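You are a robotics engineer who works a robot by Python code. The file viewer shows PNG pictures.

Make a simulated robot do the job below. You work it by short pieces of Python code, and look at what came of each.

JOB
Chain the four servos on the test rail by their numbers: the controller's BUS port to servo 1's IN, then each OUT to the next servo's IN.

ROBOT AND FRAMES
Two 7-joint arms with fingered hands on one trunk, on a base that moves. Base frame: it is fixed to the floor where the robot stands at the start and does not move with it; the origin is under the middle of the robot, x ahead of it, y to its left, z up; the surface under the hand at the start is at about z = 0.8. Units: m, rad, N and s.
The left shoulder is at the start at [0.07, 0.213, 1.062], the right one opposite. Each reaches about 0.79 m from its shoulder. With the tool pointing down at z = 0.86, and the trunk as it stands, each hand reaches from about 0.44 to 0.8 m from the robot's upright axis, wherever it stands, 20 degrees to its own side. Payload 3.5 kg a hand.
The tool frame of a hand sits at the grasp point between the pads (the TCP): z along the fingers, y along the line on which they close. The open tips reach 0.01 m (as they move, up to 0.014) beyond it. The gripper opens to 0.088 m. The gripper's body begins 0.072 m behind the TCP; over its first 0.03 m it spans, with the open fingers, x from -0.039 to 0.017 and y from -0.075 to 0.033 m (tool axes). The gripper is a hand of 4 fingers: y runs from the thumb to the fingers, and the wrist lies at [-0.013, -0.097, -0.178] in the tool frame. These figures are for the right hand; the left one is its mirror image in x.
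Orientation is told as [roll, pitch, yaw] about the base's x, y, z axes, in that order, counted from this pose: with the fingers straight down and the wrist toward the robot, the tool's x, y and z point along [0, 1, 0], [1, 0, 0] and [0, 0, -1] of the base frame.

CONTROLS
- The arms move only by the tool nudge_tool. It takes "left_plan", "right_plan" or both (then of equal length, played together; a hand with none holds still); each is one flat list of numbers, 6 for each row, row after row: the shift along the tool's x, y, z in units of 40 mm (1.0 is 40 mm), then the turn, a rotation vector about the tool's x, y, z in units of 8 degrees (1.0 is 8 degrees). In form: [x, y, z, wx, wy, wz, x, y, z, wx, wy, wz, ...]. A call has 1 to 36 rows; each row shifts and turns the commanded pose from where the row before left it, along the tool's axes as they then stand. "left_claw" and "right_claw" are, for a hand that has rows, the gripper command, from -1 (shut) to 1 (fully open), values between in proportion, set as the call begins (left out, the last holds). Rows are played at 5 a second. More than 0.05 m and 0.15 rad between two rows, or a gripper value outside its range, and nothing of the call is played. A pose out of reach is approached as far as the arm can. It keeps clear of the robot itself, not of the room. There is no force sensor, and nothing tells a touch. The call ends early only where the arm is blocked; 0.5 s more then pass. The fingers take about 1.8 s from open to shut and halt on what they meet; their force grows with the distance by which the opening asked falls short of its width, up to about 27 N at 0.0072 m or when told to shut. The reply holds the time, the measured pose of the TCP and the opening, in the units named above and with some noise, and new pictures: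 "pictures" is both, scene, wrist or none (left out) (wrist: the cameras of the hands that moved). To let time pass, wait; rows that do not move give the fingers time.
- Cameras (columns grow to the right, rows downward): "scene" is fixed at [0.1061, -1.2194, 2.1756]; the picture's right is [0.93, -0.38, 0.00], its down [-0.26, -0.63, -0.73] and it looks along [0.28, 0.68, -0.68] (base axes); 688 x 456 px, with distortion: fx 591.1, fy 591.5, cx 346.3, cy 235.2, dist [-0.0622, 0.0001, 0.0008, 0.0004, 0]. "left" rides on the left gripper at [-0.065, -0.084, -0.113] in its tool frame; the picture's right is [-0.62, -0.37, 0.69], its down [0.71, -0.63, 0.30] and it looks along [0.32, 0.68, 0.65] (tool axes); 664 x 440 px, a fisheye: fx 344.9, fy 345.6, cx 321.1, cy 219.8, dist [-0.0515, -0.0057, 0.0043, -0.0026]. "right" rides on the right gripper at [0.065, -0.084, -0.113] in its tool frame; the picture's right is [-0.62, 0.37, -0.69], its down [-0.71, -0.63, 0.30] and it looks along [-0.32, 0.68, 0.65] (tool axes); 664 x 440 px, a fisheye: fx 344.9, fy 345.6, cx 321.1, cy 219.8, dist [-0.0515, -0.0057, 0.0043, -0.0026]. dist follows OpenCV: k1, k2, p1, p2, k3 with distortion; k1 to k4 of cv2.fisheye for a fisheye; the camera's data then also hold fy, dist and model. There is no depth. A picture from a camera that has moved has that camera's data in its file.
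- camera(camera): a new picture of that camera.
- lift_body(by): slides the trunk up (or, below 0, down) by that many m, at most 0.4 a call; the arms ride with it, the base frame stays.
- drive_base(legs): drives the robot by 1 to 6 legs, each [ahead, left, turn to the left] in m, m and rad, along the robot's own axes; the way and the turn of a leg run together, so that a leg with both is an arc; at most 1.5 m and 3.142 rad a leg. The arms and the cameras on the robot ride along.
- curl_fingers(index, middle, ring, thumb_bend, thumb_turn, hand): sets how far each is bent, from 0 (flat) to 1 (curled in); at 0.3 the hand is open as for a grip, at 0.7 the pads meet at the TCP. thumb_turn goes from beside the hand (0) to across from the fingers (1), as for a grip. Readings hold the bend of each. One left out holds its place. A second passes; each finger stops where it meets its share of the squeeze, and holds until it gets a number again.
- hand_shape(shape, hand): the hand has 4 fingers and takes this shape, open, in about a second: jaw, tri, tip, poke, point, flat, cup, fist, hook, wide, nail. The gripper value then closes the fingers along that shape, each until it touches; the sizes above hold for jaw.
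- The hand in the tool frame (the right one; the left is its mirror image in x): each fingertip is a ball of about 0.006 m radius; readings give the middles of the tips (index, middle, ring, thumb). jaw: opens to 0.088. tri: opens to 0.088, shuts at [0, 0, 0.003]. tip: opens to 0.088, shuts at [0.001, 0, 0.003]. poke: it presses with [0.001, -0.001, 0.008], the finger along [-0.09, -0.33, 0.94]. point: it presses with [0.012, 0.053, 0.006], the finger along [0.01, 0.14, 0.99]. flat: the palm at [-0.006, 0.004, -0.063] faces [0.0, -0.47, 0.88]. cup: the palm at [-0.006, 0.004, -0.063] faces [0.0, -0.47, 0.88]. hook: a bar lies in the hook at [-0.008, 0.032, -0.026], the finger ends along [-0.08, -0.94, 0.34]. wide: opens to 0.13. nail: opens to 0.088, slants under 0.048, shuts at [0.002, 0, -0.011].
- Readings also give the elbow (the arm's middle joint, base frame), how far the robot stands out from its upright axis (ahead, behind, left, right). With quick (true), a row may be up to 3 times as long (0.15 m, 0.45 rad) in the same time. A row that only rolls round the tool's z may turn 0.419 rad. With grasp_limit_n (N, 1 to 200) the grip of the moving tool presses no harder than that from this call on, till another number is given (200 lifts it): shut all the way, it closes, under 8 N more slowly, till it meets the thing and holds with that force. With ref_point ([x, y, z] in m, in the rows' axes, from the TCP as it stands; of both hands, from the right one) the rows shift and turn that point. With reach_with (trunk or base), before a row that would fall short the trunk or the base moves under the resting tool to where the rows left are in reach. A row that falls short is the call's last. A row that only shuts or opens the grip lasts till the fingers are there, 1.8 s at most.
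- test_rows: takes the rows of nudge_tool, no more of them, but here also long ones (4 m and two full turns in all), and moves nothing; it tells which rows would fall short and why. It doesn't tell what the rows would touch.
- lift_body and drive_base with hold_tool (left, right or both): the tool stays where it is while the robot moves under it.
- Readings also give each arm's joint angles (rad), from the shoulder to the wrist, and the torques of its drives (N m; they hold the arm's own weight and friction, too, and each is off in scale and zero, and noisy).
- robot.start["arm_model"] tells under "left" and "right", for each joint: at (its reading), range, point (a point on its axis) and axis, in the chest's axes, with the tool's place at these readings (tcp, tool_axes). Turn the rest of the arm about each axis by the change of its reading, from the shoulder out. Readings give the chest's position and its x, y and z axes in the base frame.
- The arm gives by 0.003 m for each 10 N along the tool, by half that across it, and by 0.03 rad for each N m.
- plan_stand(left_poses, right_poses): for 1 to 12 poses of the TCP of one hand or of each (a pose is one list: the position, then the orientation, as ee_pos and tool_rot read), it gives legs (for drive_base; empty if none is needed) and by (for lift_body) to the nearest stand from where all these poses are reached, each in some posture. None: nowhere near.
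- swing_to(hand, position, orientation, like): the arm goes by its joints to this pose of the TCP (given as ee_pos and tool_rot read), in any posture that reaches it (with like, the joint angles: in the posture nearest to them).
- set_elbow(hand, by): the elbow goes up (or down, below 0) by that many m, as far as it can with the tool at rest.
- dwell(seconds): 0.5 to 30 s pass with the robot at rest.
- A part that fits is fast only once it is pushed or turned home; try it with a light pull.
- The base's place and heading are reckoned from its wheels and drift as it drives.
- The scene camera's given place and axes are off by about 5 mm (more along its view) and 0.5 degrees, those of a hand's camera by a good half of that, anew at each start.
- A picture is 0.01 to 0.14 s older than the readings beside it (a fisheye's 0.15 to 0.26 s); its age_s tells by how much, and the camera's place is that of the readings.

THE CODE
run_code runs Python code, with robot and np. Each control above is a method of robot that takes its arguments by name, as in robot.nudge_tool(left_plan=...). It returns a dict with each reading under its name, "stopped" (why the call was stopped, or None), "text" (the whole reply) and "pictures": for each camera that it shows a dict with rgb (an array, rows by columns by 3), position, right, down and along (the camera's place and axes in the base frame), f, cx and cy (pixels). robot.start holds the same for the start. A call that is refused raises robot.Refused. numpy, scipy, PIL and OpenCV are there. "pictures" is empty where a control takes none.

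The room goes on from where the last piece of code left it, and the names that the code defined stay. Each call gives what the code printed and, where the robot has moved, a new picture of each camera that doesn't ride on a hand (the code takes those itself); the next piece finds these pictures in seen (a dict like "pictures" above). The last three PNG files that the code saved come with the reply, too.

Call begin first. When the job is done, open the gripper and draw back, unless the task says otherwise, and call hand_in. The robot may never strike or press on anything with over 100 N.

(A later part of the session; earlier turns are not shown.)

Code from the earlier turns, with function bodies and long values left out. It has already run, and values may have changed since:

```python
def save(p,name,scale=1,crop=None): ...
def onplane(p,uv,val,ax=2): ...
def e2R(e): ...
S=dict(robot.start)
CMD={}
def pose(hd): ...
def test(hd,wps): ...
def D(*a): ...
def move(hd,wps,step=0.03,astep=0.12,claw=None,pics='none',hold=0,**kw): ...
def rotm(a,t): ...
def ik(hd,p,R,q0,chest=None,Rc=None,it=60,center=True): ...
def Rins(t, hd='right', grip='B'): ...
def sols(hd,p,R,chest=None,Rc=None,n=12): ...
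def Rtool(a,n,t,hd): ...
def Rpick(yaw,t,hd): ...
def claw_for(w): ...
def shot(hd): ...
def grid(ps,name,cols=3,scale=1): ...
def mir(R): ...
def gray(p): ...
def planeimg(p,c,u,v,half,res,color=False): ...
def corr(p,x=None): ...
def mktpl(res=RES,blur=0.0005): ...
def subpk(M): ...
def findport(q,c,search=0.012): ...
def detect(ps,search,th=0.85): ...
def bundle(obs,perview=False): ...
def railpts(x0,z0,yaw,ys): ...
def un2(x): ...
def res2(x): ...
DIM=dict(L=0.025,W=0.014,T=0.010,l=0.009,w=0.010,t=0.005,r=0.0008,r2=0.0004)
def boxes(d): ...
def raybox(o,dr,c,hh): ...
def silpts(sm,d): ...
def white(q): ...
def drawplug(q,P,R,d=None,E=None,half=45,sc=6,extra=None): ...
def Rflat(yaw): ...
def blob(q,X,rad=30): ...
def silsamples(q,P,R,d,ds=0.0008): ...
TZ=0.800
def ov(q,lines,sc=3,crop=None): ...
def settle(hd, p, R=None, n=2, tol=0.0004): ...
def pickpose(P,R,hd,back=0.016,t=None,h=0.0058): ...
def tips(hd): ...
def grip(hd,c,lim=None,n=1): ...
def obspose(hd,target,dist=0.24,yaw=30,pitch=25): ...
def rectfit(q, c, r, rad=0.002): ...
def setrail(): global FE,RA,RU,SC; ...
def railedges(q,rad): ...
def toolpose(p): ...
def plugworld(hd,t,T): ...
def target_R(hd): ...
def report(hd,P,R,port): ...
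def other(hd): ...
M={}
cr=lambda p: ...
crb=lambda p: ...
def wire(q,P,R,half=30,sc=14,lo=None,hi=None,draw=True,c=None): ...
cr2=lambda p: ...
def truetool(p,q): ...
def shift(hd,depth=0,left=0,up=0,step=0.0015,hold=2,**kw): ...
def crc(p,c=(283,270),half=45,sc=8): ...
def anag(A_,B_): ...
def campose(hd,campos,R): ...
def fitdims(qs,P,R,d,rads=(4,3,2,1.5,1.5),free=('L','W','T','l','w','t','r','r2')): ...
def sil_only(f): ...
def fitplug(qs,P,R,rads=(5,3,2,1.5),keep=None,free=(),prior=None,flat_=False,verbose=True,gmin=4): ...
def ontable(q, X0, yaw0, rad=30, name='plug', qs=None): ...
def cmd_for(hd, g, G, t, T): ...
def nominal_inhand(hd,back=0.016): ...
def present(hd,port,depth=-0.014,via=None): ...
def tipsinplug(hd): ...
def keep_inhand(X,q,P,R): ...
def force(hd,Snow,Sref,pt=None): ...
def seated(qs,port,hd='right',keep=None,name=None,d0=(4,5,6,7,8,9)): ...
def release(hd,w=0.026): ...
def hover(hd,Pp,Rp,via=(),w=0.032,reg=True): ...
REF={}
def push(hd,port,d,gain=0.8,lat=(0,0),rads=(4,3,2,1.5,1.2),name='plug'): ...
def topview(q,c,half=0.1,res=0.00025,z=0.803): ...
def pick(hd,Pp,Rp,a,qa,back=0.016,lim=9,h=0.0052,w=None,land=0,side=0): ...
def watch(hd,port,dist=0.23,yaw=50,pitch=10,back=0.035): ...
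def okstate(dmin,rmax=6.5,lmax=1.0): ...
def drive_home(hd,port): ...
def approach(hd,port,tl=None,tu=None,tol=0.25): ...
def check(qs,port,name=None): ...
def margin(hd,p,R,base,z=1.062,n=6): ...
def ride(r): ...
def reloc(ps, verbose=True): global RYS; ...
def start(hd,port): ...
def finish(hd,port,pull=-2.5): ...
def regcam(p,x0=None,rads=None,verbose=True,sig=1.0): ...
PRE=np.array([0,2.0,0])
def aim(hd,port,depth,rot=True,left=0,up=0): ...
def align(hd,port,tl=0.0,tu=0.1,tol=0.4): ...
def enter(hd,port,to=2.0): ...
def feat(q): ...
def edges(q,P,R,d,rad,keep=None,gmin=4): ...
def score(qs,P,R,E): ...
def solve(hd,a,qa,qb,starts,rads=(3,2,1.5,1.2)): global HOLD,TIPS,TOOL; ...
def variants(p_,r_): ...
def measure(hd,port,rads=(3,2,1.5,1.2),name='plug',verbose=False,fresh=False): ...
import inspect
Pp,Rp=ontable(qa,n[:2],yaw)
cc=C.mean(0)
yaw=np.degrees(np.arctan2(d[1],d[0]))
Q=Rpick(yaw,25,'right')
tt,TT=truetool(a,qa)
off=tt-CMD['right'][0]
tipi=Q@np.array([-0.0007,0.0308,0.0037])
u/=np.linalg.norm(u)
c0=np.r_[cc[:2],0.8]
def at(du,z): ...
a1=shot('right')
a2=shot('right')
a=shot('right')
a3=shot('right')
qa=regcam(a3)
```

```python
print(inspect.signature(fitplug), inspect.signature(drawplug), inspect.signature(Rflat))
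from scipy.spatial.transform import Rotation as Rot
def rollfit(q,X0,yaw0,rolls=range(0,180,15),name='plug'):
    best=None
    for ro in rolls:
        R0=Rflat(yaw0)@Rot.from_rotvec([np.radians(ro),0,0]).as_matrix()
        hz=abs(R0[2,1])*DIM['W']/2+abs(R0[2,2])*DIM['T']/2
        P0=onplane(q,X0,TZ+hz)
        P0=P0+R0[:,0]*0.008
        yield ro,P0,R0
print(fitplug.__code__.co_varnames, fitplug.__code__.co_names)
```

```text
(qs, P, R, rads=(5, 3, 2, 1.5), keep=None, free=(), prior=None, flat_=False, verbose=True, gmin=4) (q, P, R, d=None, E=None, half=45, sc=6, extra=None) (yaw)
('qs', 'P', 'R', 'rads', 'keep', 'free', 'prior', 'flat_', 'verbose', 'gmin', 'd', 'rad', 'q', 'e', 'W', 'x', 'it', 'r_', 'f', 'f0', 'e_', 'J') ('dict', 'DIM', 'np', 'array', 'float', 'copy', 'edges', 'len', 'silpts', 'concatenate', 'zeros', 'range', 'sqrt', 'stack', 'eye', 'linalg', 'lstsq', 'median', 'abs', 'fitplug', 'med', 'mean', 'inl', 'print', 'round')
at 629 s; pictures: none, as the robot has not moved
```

```python
r=fitplug([qa],Pp,Rp,verbose=False); print(type(r),len(r),[type(x) for x in r])
def rollfit(q,uv,yaw0,rolls=range(0,180,15),name='plug'):
    res=[]
    for ro in rolls:
        R0=Rflat(yaw0)@Rot.from_rotvec([np.radians(ro),0,0]).as_matrix()
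        hz=abs(R0[2,1])*DIM['W']/2+abs(R0[2,2])*DIM['T']/2
        P0=onplane(q,uv,TZ+hz)+R0[:,0]*0.012
        try:
            out=fitplug([q],P0,R0,rads=(5,3,2,1.5),verbose=False)
        except Exception as e:
            continue
        P,R=out[0],out[1]
        sc=int(fitplug.inl) if np.ndim(fitplug.inl)==0 else int(np.sum(fitplug.inl))
        res.append((sc,ro,P,R,fitplug.med))
    res.sort(key=lambda x:-x[0])
    for sc,ro,P,R,md in res[:4]:
        print(sc,ro,P,'ypr',np.round(Rot.from_matrix(R).as_euler('ZYX',degrees=True),1),round(md,2))
    return res[0][2],res[0][3]
Pp,Rp=rollfit(qa,(205+238/4,210+260/4),110)
im=drawplug(qa,Pp,Rp,half=50,sc=6); save(im,'plug')
```

```text
<class 'tuple'> 4 [<class 'numpy.ndarray'>, <class 'numpy.ndarray'>, <class 'dict'>, <class 'list'>]
0 0 [0.4654 0.2735 0.8087] ypr [109.7  -1.3 -18.9] 0.09
0 15 [0.4665 0.2739 0.8088] ypr [108.    0.9  35.5] 0.1
0 30 [0.4666 0.274  0.8086] ypr [108.7  -0.3  35.3] 0.1
0 45 [0.4666 0.274  0.8086] ypr [108.7  -0.3  35.3] 0.11
at 629 s; pictures: plug.png
```

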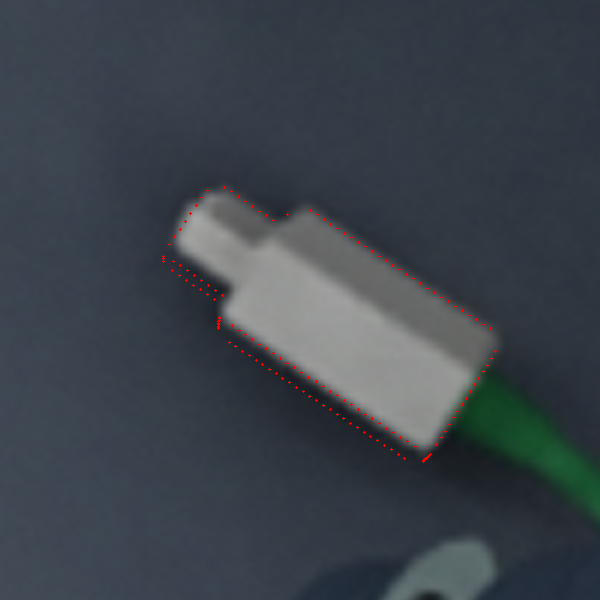

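```python
def rollfit(q,uv,yaw0,rolls=range(0,180,15),name='plug'):
    res=[]
    for ro in rolls:
        R0=Rflat(yaw0)@Rot.from_rotvec([np.radians(ro),0,0]).as_matrix()
        hz=abs(R0[2,1])*DIM['W']/2+abs(R0[2,2])*DIM['T']/2
        P0=onplane(q,uv,TZ+hz)+R0[:,0]*0.012
        try:
            out=fitplug([q],P0,R0,rads=(5,3,2,1.5),verbose=False)
        except Exception as e:
            continue
        P,R=out[0],out[1]
        res.append((float(np.mean(fitplug.inl)),ro,P,R,fitplug.med,out))
    res.sort(key=lambda x:-x[0])
    for sc,ro,P,R,md,o in res[:6]:
        print(round(sc,2),ro,P,'ypr',np.round(Rot.from_matrix(R).as_euler('ZYX',degrees=True),1),round(md,2),len(o[3][0][0]) if hasattr(o[3][0],'__len__') else '')
    ims=[drawplug(q,r[2],r[3],half=40,sc=5) for r in res[:4]]
    grid(ims,name,4,1)
    return res
res=rollfit(qa,(205+238/4,210+260/4),110)
```

```text
0.91 0 [0.4654 0.2735 0.8087] ypr [109.7  -1.3 -18.9] 0.09 166
0.91 135 [0.4654 0.2735 0.8087] ypr [109.7  -1.4 161.1] 0.1 166
0.91 165 [0.4654 0.2735 0.8087] ypr [109.8  -1.4 161.1] 0.1 166
0.85 75 [0.4663 0.274  0.8086] ypr [108.7  -0.7  84.7] 0.1 156
0.85 90 [0.4663 0.274  0.8086] ypr [108.7  -0.7  84.7] 0.1 156
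0.85 105 [0.4817 0.2853 0.7775] ypr [105.7   4.8 111.8] 0.07 146
at 629 s; pictures: plug.png
```

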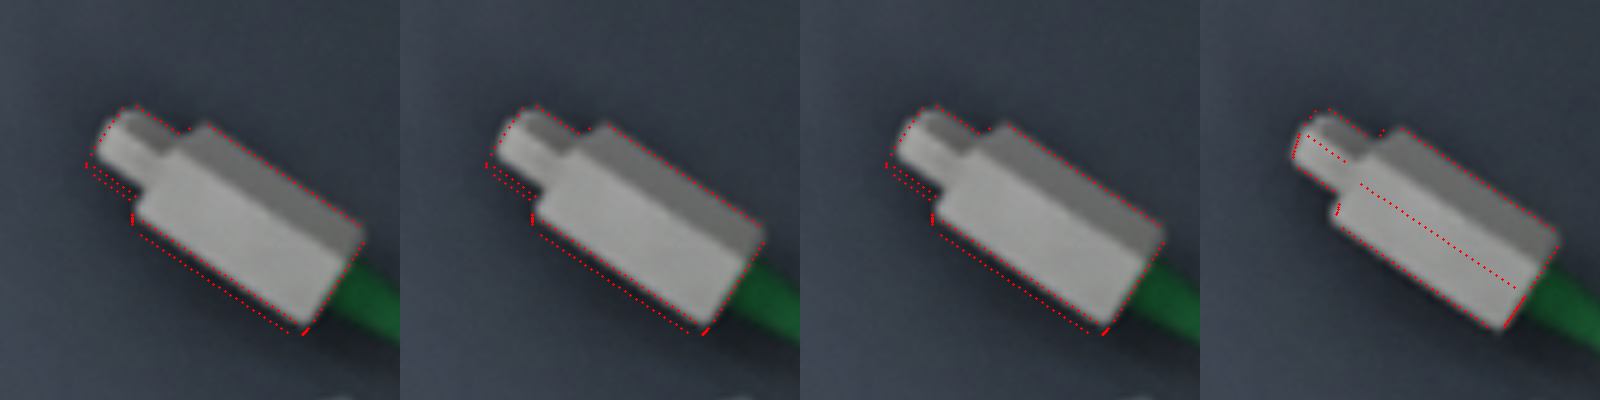

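```python
R0=Rflat(109)@Rot.from_rotvec([np.radians(35),0,0]).as_matrix()
Pp,Rp=fitplug([qa],np.array([0.4666,0.274,0.8086]),R0,verbose=False)[:2]
print(Pp,Rot.from_matrix(Rp).as_euler('ZYX',degrees=True))
c0=Pp-Rp[:,0]*0.012; c0[2]=0.8
tt,TT=truetool(a3,qa); off=tt-CMD['right'][0]; print(off)
move('right',[at(-1,40)],step=0.01)
move('right',[at(-1,24)],step=0.005,hold=1)
move('right',[at(-2,21.5),at(-5,18.5),at(-7,14.8)],step=0.0015,hold=5)
a2=shot('right')
move('right',[at(-7,30)],step=0.003)
p=at(10,45)[0]-0.015*np.array([np.cos(np.radians(yaw)),np.sin(np.radians(yaw)),0])
move('right',[(p,Q)],step=0.01,hold=3)
a3=shot('right'); qa=regcam(a3)
grid([crc(a2,(300,245),60,5),crc(a3,(265,270),60,5)],'a',2,1)
Pp,Rp=ontable(qa,Pp[:2]-0.004*u[:2],109)
```

```text
[0.4665 0.2739 0.8088] [108.0355   0.9523  35.4875]
[ 0.0004  0.0007 -0.0004]
right at [0.4399 0.2506 0.8444] err mm [-0.6  0.9  0.3] rot err deg [  69.53 -115.7   -53.44] open 0.0519
right at [0.4407 0.2514 0.8275] err mm [ 0.2  1.7 -0.6] rot err deg [  69.51 -115.75  -53.3 ] open 0.0519
right at [0.4337 0.2492 0.8212] err mm [-1.2  1.6  2.3] rot err deg [  69.62 -116.02  -53.52] open 0.0532
right at [0.4352 0.2486 0.8335] err mm [ 0.3  1.  -0.6] rot err deg [  69.59 -115.79  -53.54] open 0.0522
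right at [0.4567 0.241  0.8483] err mm [ 0.6  1.4 -0.8] rot err deg [  69.59 -115.79  -53.54] open 0.0522
right reg 412 med 0.07 dx mm [-0.1  0.7  0.6]
plug [0.4622 0.2727 0.8052] yaw 108.7 score 158 med 0.09
at 638 s; pictures: scene, a.png, plug.png
```

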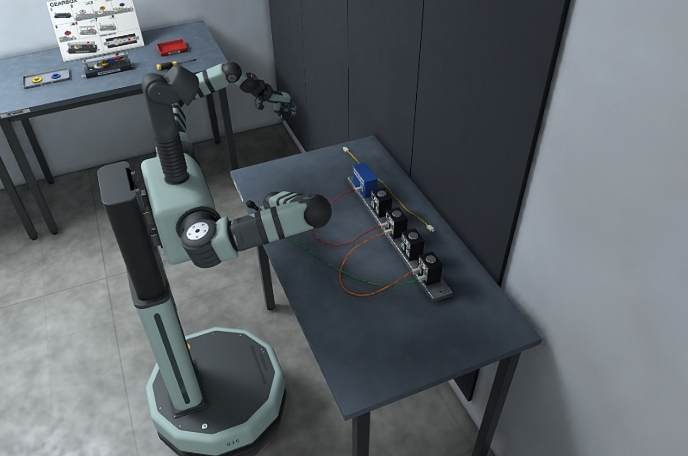

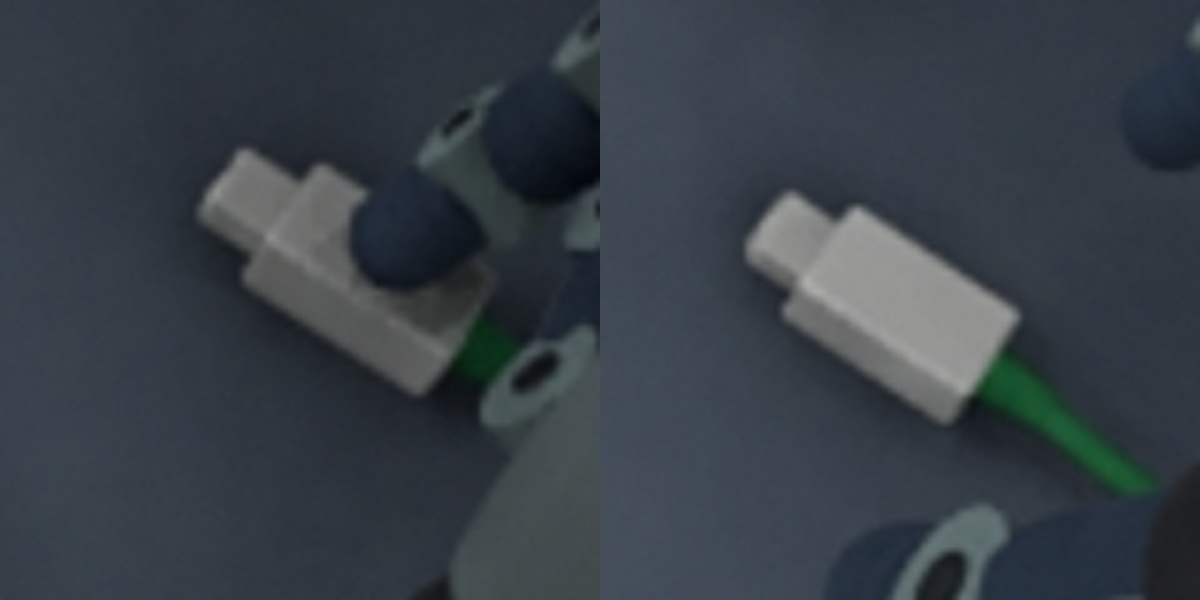

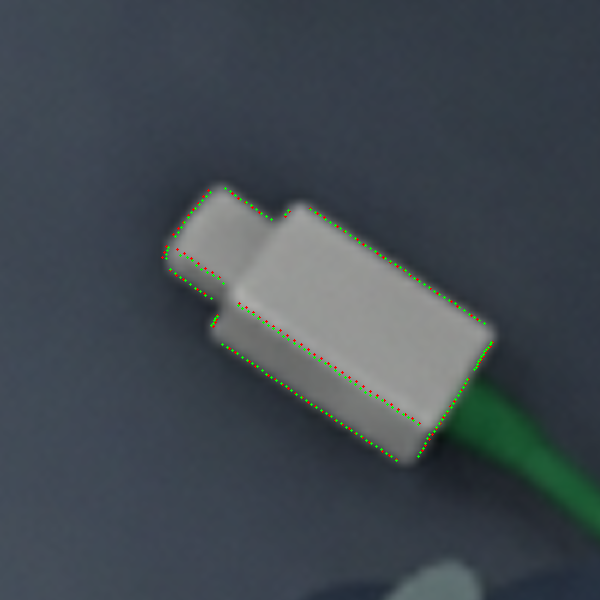

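```python
import types, dis
R0=np.array([[0,1,0],[1,0,0],[0,0,-1.]])
mine=set('p R a b r wps Q via Pp Rp qa n t yaw C cc d tt TT off tipi u c0 at a1 a2 a3 res im wl wr ok fn pp lat Rot R0 rollfit x'.split())
def gl(code):
    s={i.argval for i in dis.get_instructions(code) if i.opname in('LOAD_GLOBAL','STORE_GLOBAL')}
    for c in code.co_consts:
        if isinstance(c,types.CodeType): s|=gl(c)
    return s
USED={}
for k,v in list(globals().items()):
    if isinstance(v,types.FunctionType) and v.__globals__ is globals():
        for nme in gl(v.__code__): USED.setdefault(nme,[]).append(k)
print({k:USED[k] for k in mine if k in USED})
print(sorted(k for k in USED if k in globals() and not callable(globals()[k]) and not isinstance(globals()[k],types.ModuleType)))
print(pose('right')[1]@CMD['right'][1].T)
```

```text
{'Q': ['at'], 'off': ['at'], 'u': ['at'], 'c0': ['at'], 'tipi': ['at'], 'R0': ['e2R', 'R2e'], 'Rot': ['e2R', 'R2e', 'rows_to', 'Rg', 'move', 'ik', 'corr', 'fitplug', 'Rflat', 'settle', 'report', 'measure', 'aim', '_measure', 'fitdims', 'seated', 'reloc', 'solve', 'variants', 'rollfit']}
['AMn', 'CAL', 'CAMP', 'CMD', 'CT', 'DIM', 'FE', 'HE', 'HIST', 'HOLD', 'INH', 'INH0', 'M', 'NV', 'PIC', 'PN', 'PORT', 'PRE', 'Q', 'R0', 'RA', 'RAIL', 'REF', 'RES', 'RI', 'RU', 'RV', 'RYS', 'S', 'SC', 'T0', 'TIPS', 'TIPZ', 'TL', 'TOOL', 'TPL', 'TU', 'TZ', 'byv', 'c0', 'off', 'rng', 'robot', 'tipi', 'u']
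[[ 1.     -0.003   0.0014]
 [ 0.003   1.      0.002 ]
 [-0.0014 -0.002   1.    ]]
at 638 s; pictures: none, as the robot has not moved
```

```python
p,Q=pickpose(Pp,Rp,'right'); r=test('right',[(p+np.array([0,0,0.08]),Q),(p,Q)])
Pp,Rp,a,qa=hover('right',Pp,Rp,w=0.032)
CMD['right']=truetool(a,qa)
pick('right',Pp,Rp,a,qa,back=0.016)
```

```text
every row is in reach
right fingertips at the last pose, as now bent (base frame): [[0.496, 0.27, 0.805], [0.474, 0.23, 0.836], [0.476, 0.214, 0.834], [0.437, 0.249, 0.805]]
right at [0.4727 0.2396 0.8293] err mm [-1.   0.5 -0.7] rot err deg [-0.16  0.13  0.11] open 0.0279
right reg 420 med 0.07 dx mm [ 0.6 -0.2  0.9]
plug [0.4623 0.2732 0.8051] yaw 108.6 score 132 med 0.22
true-cmd [0. 0. 0.]
right at [0.4664 0.257  0.8252] err mm [-1.5  0.4 -0.2] rot err deg [ 0.24 -0.16 -0.25] open 0.0282
right at [0.4677 0.2579 0.8101] err mm [-0.2  1.3  2.7] rot err deg [ 0.35 -0.12 -0.25] open 0.0295
open 0.0174 [0.0002, 0.0151, 0.0046] [0.0006, -0.0188, 0.0033] [0.4675 0.2567 0.8101]
open 0.0058 [0.0009, 0.0082, 0.0045] [0.0009, -0.0139, 0.0031] [0.467  0.2565 0.8098]
right at [0.4674 0.2579 0.8378] err mm [-0.5  1.3  0.4] rot err deg [ 0.24 -0.16 -0.25] open 0.0058
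at 647 s; pictures: scene, plug.png, pick.png
```

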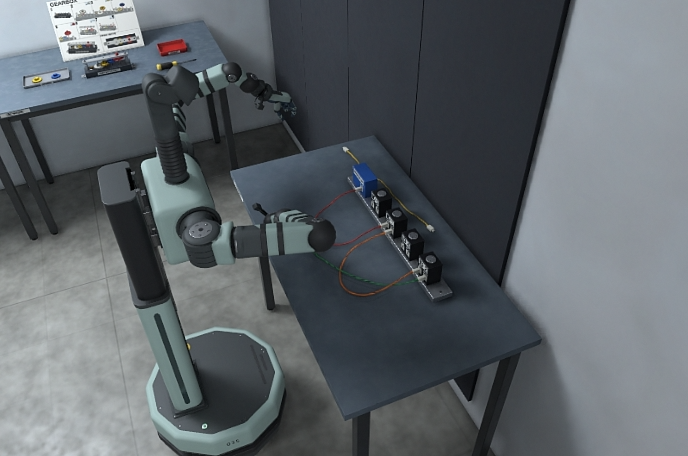

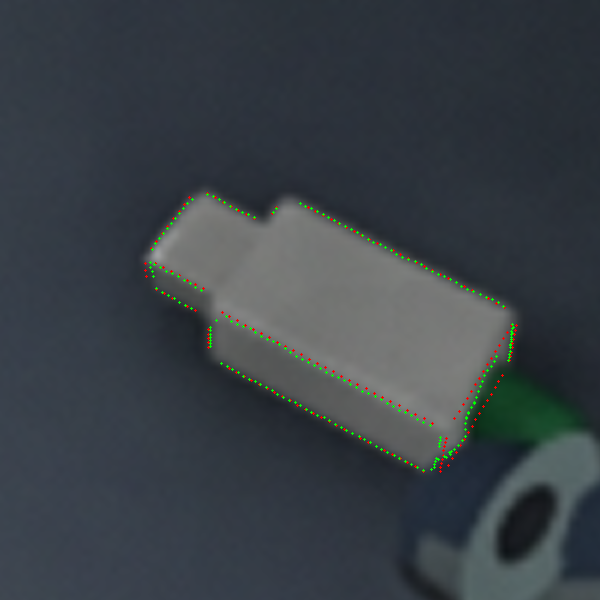

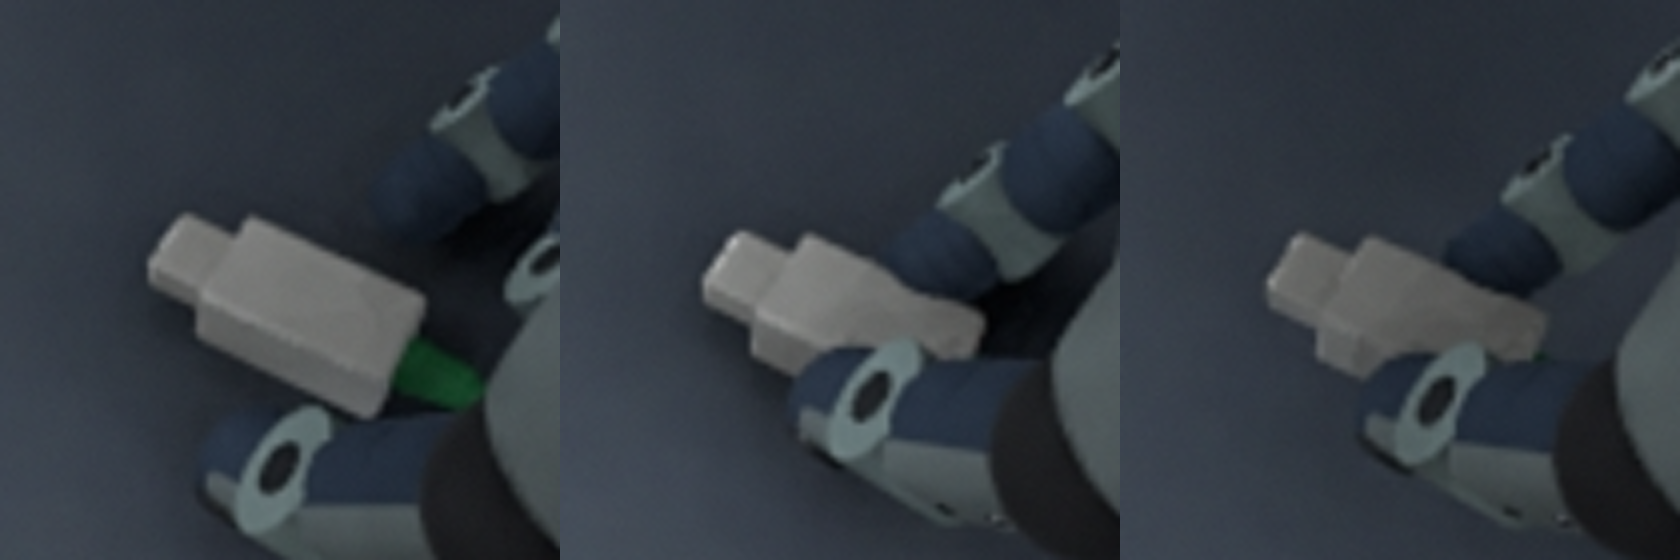

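```python
PRE[1]=1.0
present('right','3I',-0.016,via=[(np.array([0.52,0.26,0.89]),Rpick(90,35,'right')),(np.array([0.63,0.245,0.905]),Rpick(55,35,'right'))])
move('left',[(np.array([0.68,0.50,0.98]),e2R(D(0,-10,-30)))])
watch('left','3I')
measure('right','3I',rads=(6,4,3,2,1.5,1.2),fresh=True)
grid([M['qb'],M['qa']],'a',2,1.3)
```

```text
right at [0.7352 0.2215 0.8456] err mm [-1.5 -0.8  0. ] rot err deg [-0.06 -0.21  0.12] open 0.0082
right at [0.7477 0.2236 0.8458] err mm [-1.   1.2  0.2] rot err deg [-0.16 -0.29  0.06] open 0.0082
left at [0.681  0.5019 0.9805] err mm [1.  1.9 0.5] rot err deg [-0.26  0.12 -0.13] open 0.0273
left at [0.7454 0.3404 0.8679] err mm [ 0.8  1.  -0.5] rot err deg [-0.23 -0.12 -0.14] open 0.0074
scores [131, 132, 79, 132, 132, 132, 132, 133, 132, 132] shift in hand mm [-1.2  2.7  3.4] deg [-0.8 -1.9  4.1]
nose vs slot: depth -18.30 left 2.37 up 4.42 mm | roll -0.8 pitch -2.0 yaw 4.0 deg
at 663 s; pictures: scene, plug.png, a.png
```

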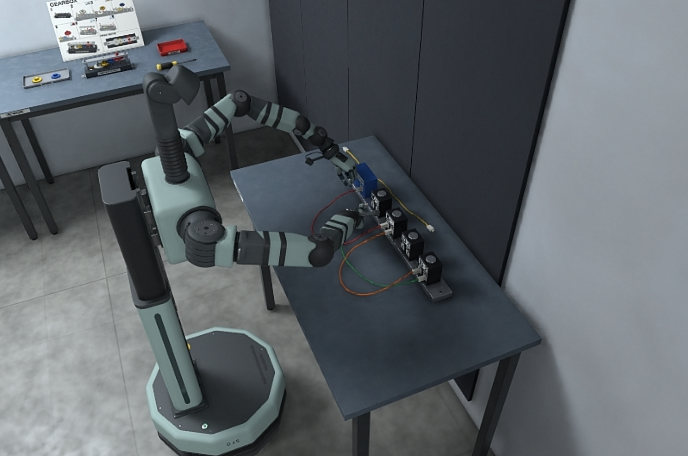

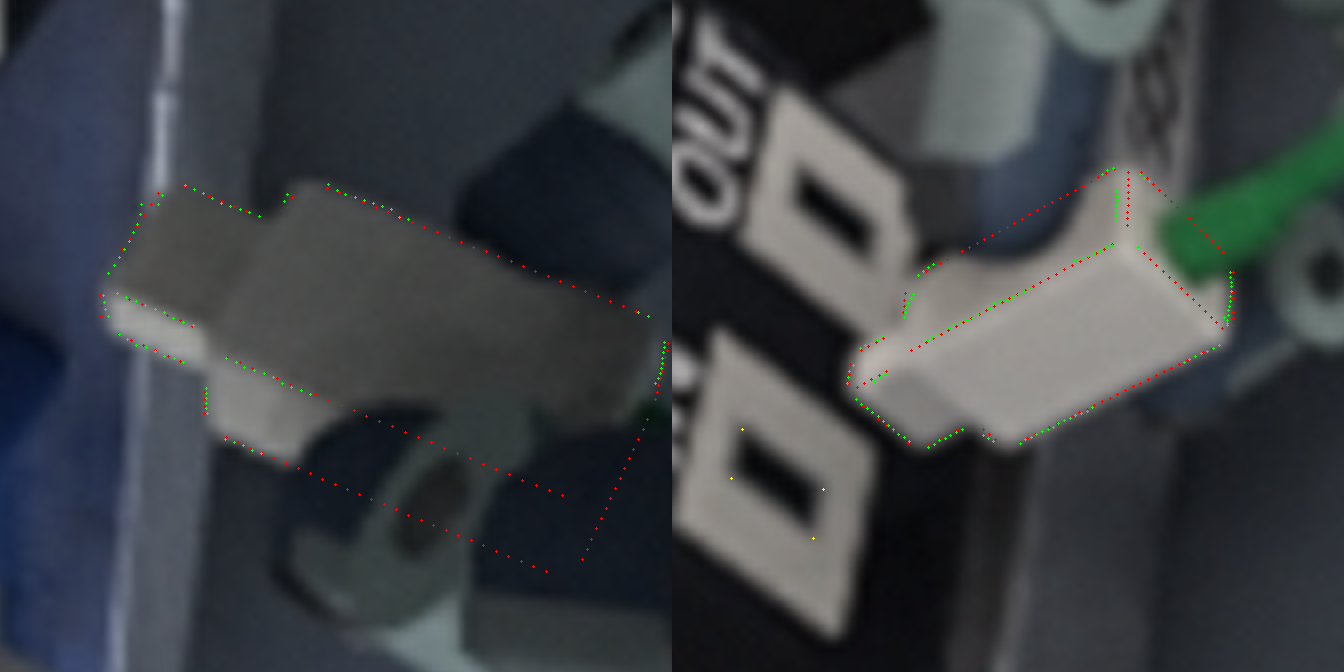

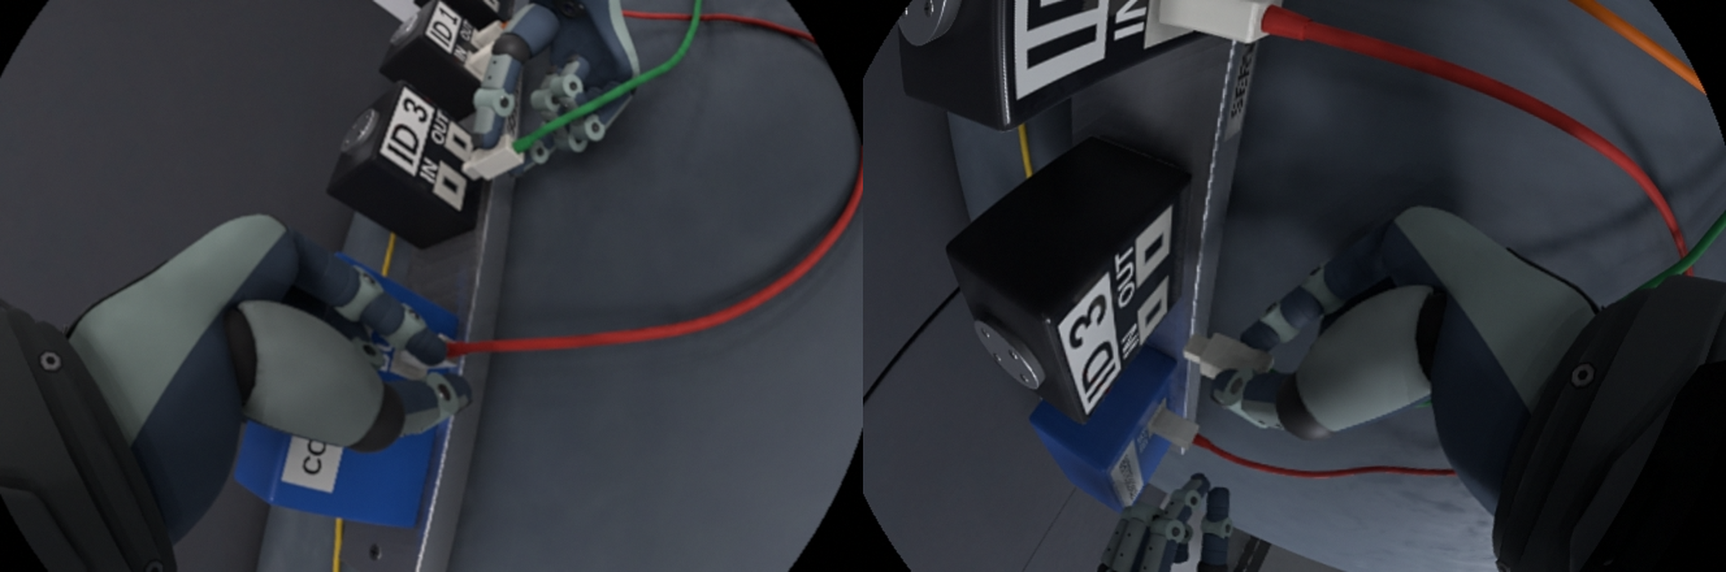

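```python
align('right','3I',tu=0.1,tol=0.35)
print(force('right',S,REF['right'])[0])
enter('right','3I')
```

```text
right at [0.7606 0.2219 0.844 ] err mm [ 0.2 -0.   1.5] rot err deg [ 0.06 -0.19 -0.1 ] open 0.0082
scores [121, 121, 121, 121, 121, 121] shift in hand mm [ 0.5 -0.1 -0.9] deg [2.  2.2 1.2]
nose vs slot: depth -4.95 left 0.20 up -0.82 mm | roll 2.2 pitch 3.3 yaw 1.2 deg
right at [0.7619 0.2212 0.8445] err mm [-0.1 -0.6  1.2] rot err deg [ 0.06 -0.19  0.01] open 0.0082
scores [128, 127, 128, 128, 108, 128] shift in hand mm [-0.3  0.3  0.1] deg [-0.3 -1.3  0.2]
nose vs slot: depth -3.44 left -0.13 up 0.52 mm | roll 1.8 pitch 2.0 yaw 1.3 deg
right at [0.7618 0.2214 0.8446] err mm [-1.1 -0.5  1.6] rot err deg [ 0.07 -0.19  0.01] open 0.0082
scores [131, 131, 131, 131, 132, 131] shift in hand mm [ 0. -0. -0.] deg [-0.4  0.1  0.2]
nose vs slot: depth -3.53 left -0.03 up 0.43 mm | roll 1.4 pitch 2.1 yaw 1.5 deg
[0. 0. 0.]
right at [0.7662 0.2219 0.8438] err mm [-2.2 -0.   0.9] rot err deg [ 0.1  -0.02  0.13] open 0.0064
scores [98, 97, 98, 98, 98, 97] shift in hand mm [-0.4  0.   0. ] deg [-0.1 -3.7 -0.5]
nose vs slot: depth 1.08 left 0.02 up -0.12 mm | roll 1.2 pitch -1.5 yaw 1.1 deg
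force [2.2 0.2 0.9]
at 669 s; pictures: scene, p1.png, plug.png
```

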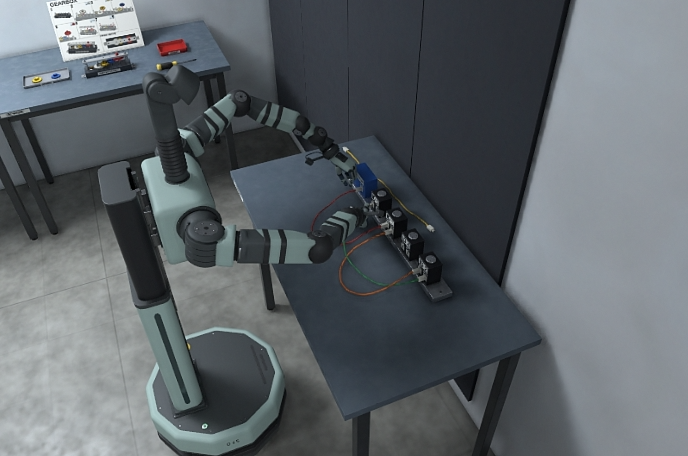

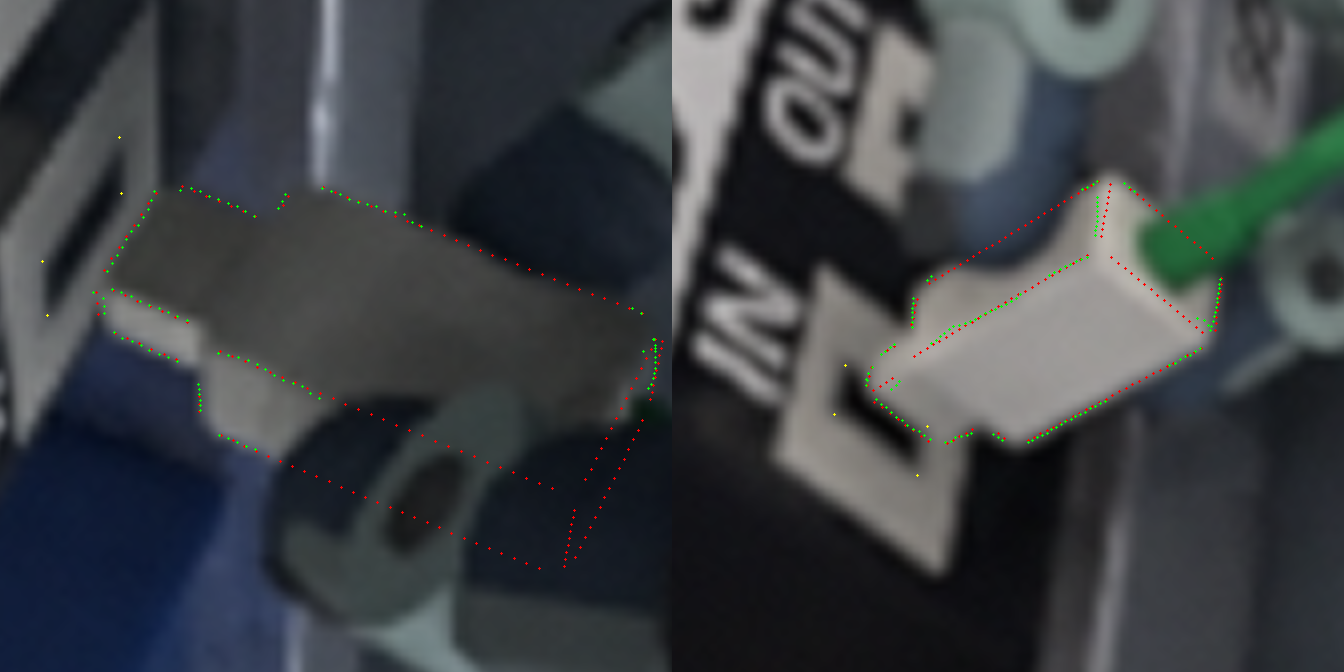

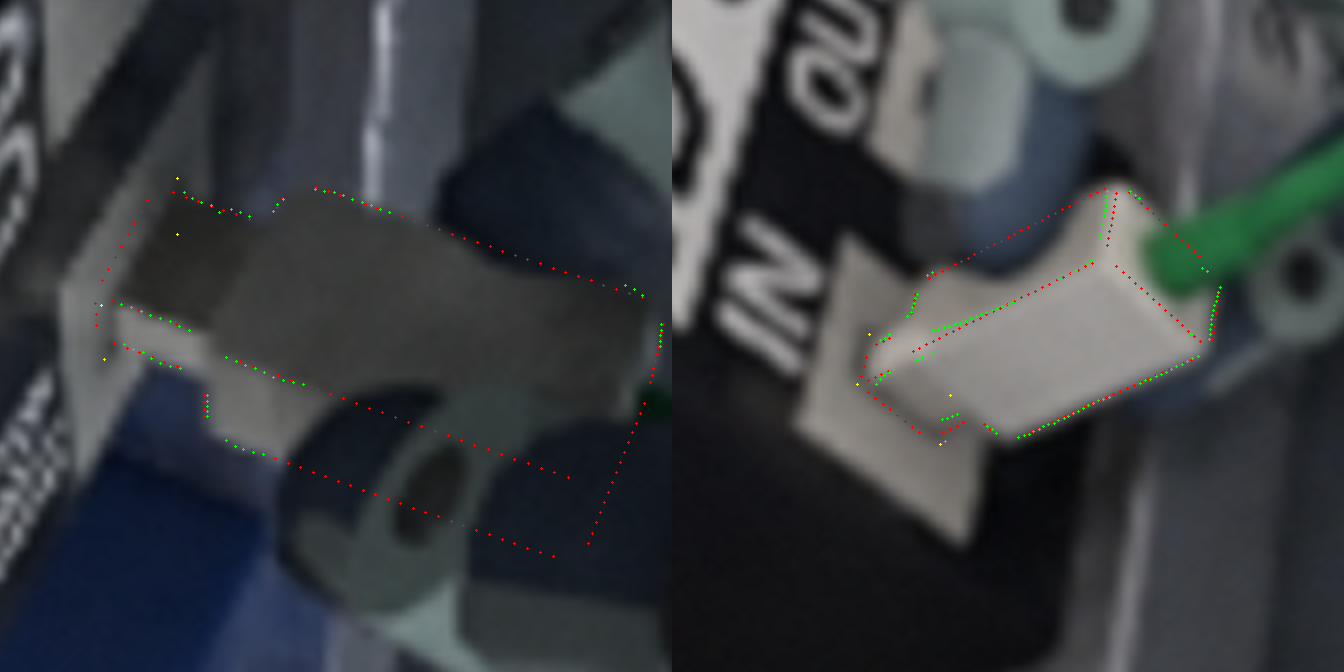

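```python
push('right','3I',2.0,gain=0.4,name='p1')
if okstate(0.7):
    push('right','3I',2.0,gain=0.4,name='p2')
```

```text
right at [0.7678 0.2213 0.844 ] err mm [-2.6 -0.8  0.9] rot err deg [0.05 0.   0.19] open 0.0066
scores [82, 82, 82, 82, 82, 82] shift in hand mm [-0.2 -0.3  0.2] deg [ 0.6  0.7 -0.1]
nose vs slot: depth 1.38 left 0.13 up 0.14 mm | roll 1.8 pitch -0.8 yaw 1.1 deg
force [ 5.9  1.9 -0.9] tips [[-12.7, -10.6, 2.2], [-13.4, 10.8, 3.3]]
right at [0.7678 0.2219 0.8428] err mm [-4.6 -0.4 -0.4] rot err deg [0.12 0.1  0.18] open 0.0065
scores [77, 78, 77, 77, 78, 77] shift in hand mm [-0.4 -0.6  0.4] deg [-0.4 -1.2 -2.5]
nose vs slot: depth 2.40 left 0.14 up 0.18 mm | roll 1.3 pitch -2.0 yaw -1.3 deg
force [ 6.1  1.3 -0.6] tips [[-13.7, -10.7, 1.9], [-12.7, 10.6, 3.4]]
at 672 s; pictures: scene, p1.png, p2.png
```

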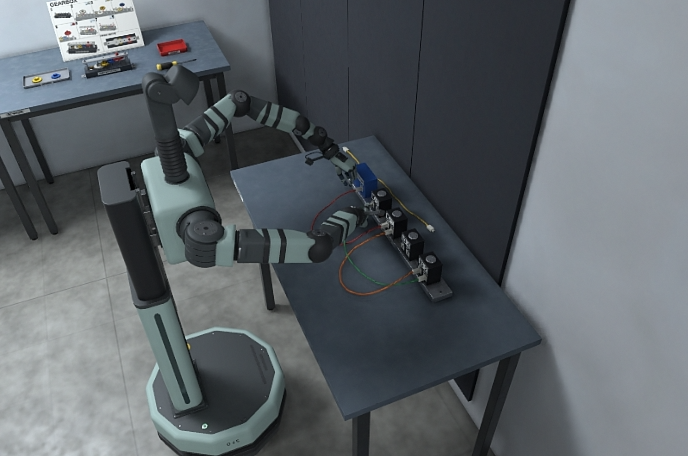

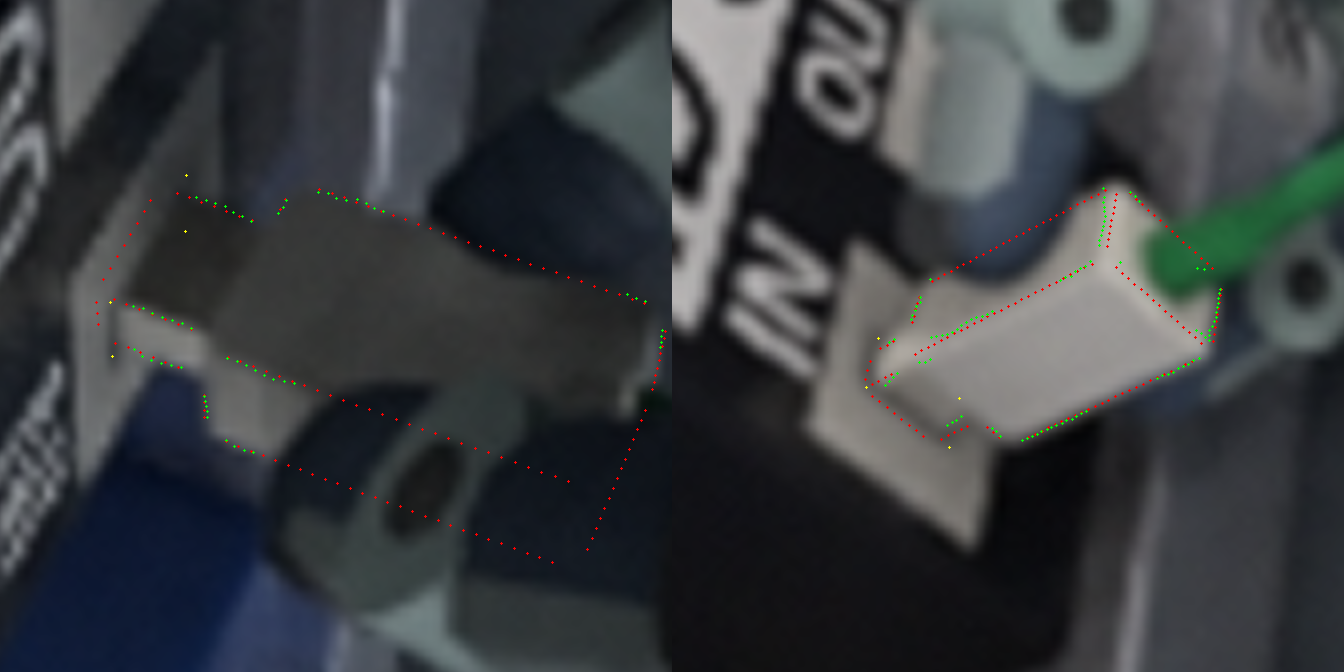

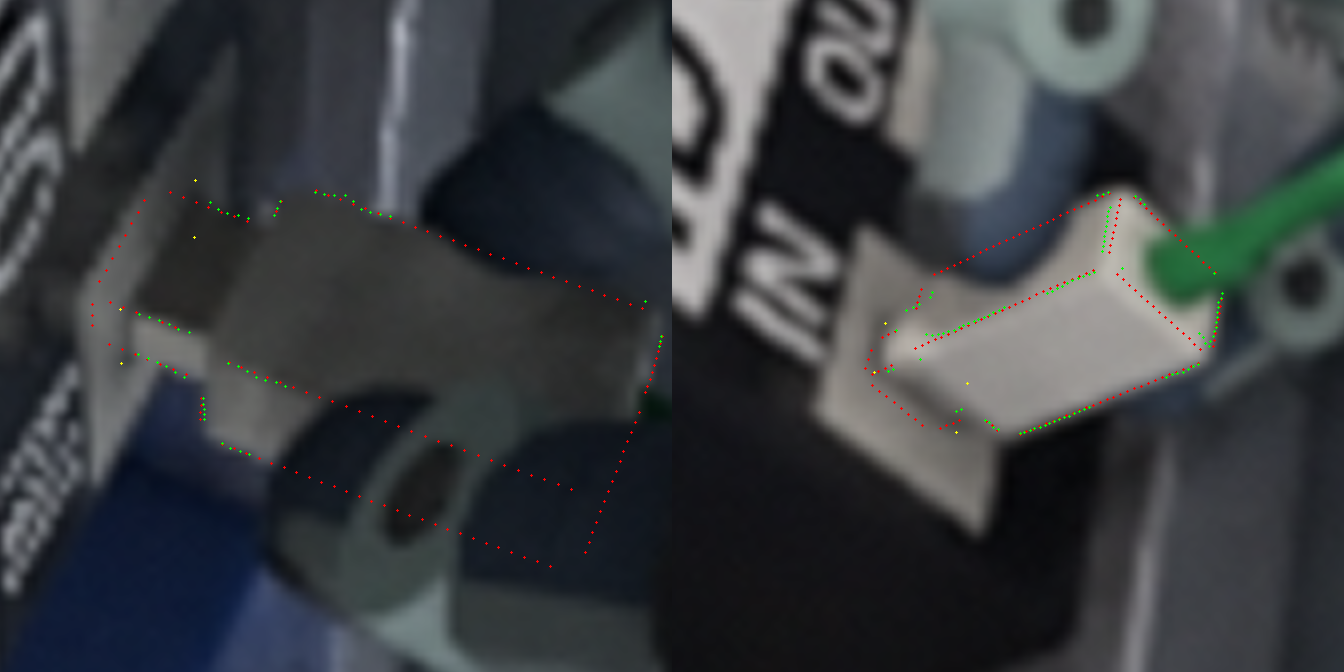

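```python
ok=drive_home('right','3I'); print(ok)
if ok: r=finish('right','3I')
```

```text
right at [0.7705 0.2223 0.8448] err mm [-4.9  0.2  1.2] rot err deg [0.1 0.1 0.3] open 0.0056
scores [76, 76, 78, 78, 77, 77] shift in hand mm [-0.8  0.1 -0.6] deg [ 1.8  2.2 -1.3]
nose vs slot: depth 3.00 left 0.17 up 0.10 mm | roll 3.1 pitch 0.1 yaw -2.5 deg
force [ 8.4  1.1 -0.6] tips [[-12.4, -10.6, 3.0], [-11.8, 10.9, 3.3]]
open 0.0062 [0.0011, 0.0075, 0.0037] [0.0009, -0.0124, 0.0021] [0.7705 0.2223 0.8446]
right at [0.7732 0.2222 0.8441] err mm [-5.7  0.5  0.5] rot err deg [0.08 0.11 0.3 ] open 0.0064
scores [59, 56, 56, 57, 48, 55] shift in hand mm [-0.4  0.3 -0.4] deg [0.8 2.6 1.1]
nose vs slot: depth 6.49 left -0.25 up -0.17 mm | roll 3.8 pitch 2.8 yaw -1.5 deg
force [8.  0.6 0.2] tips [[-11.5, -9.4, 3.2], [-12.5, 10.5, 3.3]]
right at [0.7756 0.2218 0.8441] err mm [-6.8  0.4  1.1] rot err deg [ 0.09 -0.01  0.53] open 0.0064
scores [47, 46, 47, 47, 46, 47] shift in hand mm [-0.1 -0.2  0.3] deg [ 0.2 -2.8  1.4]
nose vs slot: depth 7.90 left 0.13 up 0.48 mm | roll 4.1 pitch 0.0 yaw 0.2 deg
force [11.2  0.1 -0.8] tips [[-11.9, -9.2, 2.7], [-12.0, 10.8, 2.8]]
True
right at [0.776  0.2216 0.844 ] err mm [-7.4  0.2  1. ] rot err deg [0.12 0.1  0.64] open 0.0065
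home force [14.   1.2 -1.7]
3I depth by rear edges 8.2 score 39
right at [0.7749 0.2225 0.8435] err mm [-3.5  1.1  0.5] rot err deg [ 0.11 -0.08  0.41] open 0.0065
  F [ 7.  -0.8 -0.4]
right at [0.7735 0.2231 0.8437] err mm [-0.6  1.8  0.7] rot err deg [ 0.11 -0.08  0.07] open 0.0064
  F [ 0.3 -2.   0.8]
right at [0.773  0.2229 0.8437] err mm [0.2 1.6 0.7] rot err deg [ 0.02 -0.17 -0.1 ] open 0.006
  F [-2.6 -2.4  1.4]
pull force [-2.  -0.9  0.2]
3I depth by rear edges 8.1 score 44
right at [0.7732 0.2227 0.8437] err mm [-1.3  1.4  0.7] rot err deg [ 0.07 -0.07 -0.1 ] open 0.0075
open 0.0282 [0.0008, 0.0191, 0.0033] [-0.0006, -0.02, 0.0034] [0.7741 0.2216 0.8439]
right at [0.7583 0.2021 0.8442] err mm [-0.7  0.4  0.6] rot err deg [ 0.1  -0.08 -0.05] open 0.028
right at [0.7418 0.1825 0.8843] err mm [-1.7  0.4  0.2] rot err deg [ 0.1  -0.14 -0.1 ] open 0.028
3I depth by rear edges 8.4 score 34
3I depth by rear edges 8.5 score 67
at 686 s; pictures: scene, p1.png, plug.png, a.png
```

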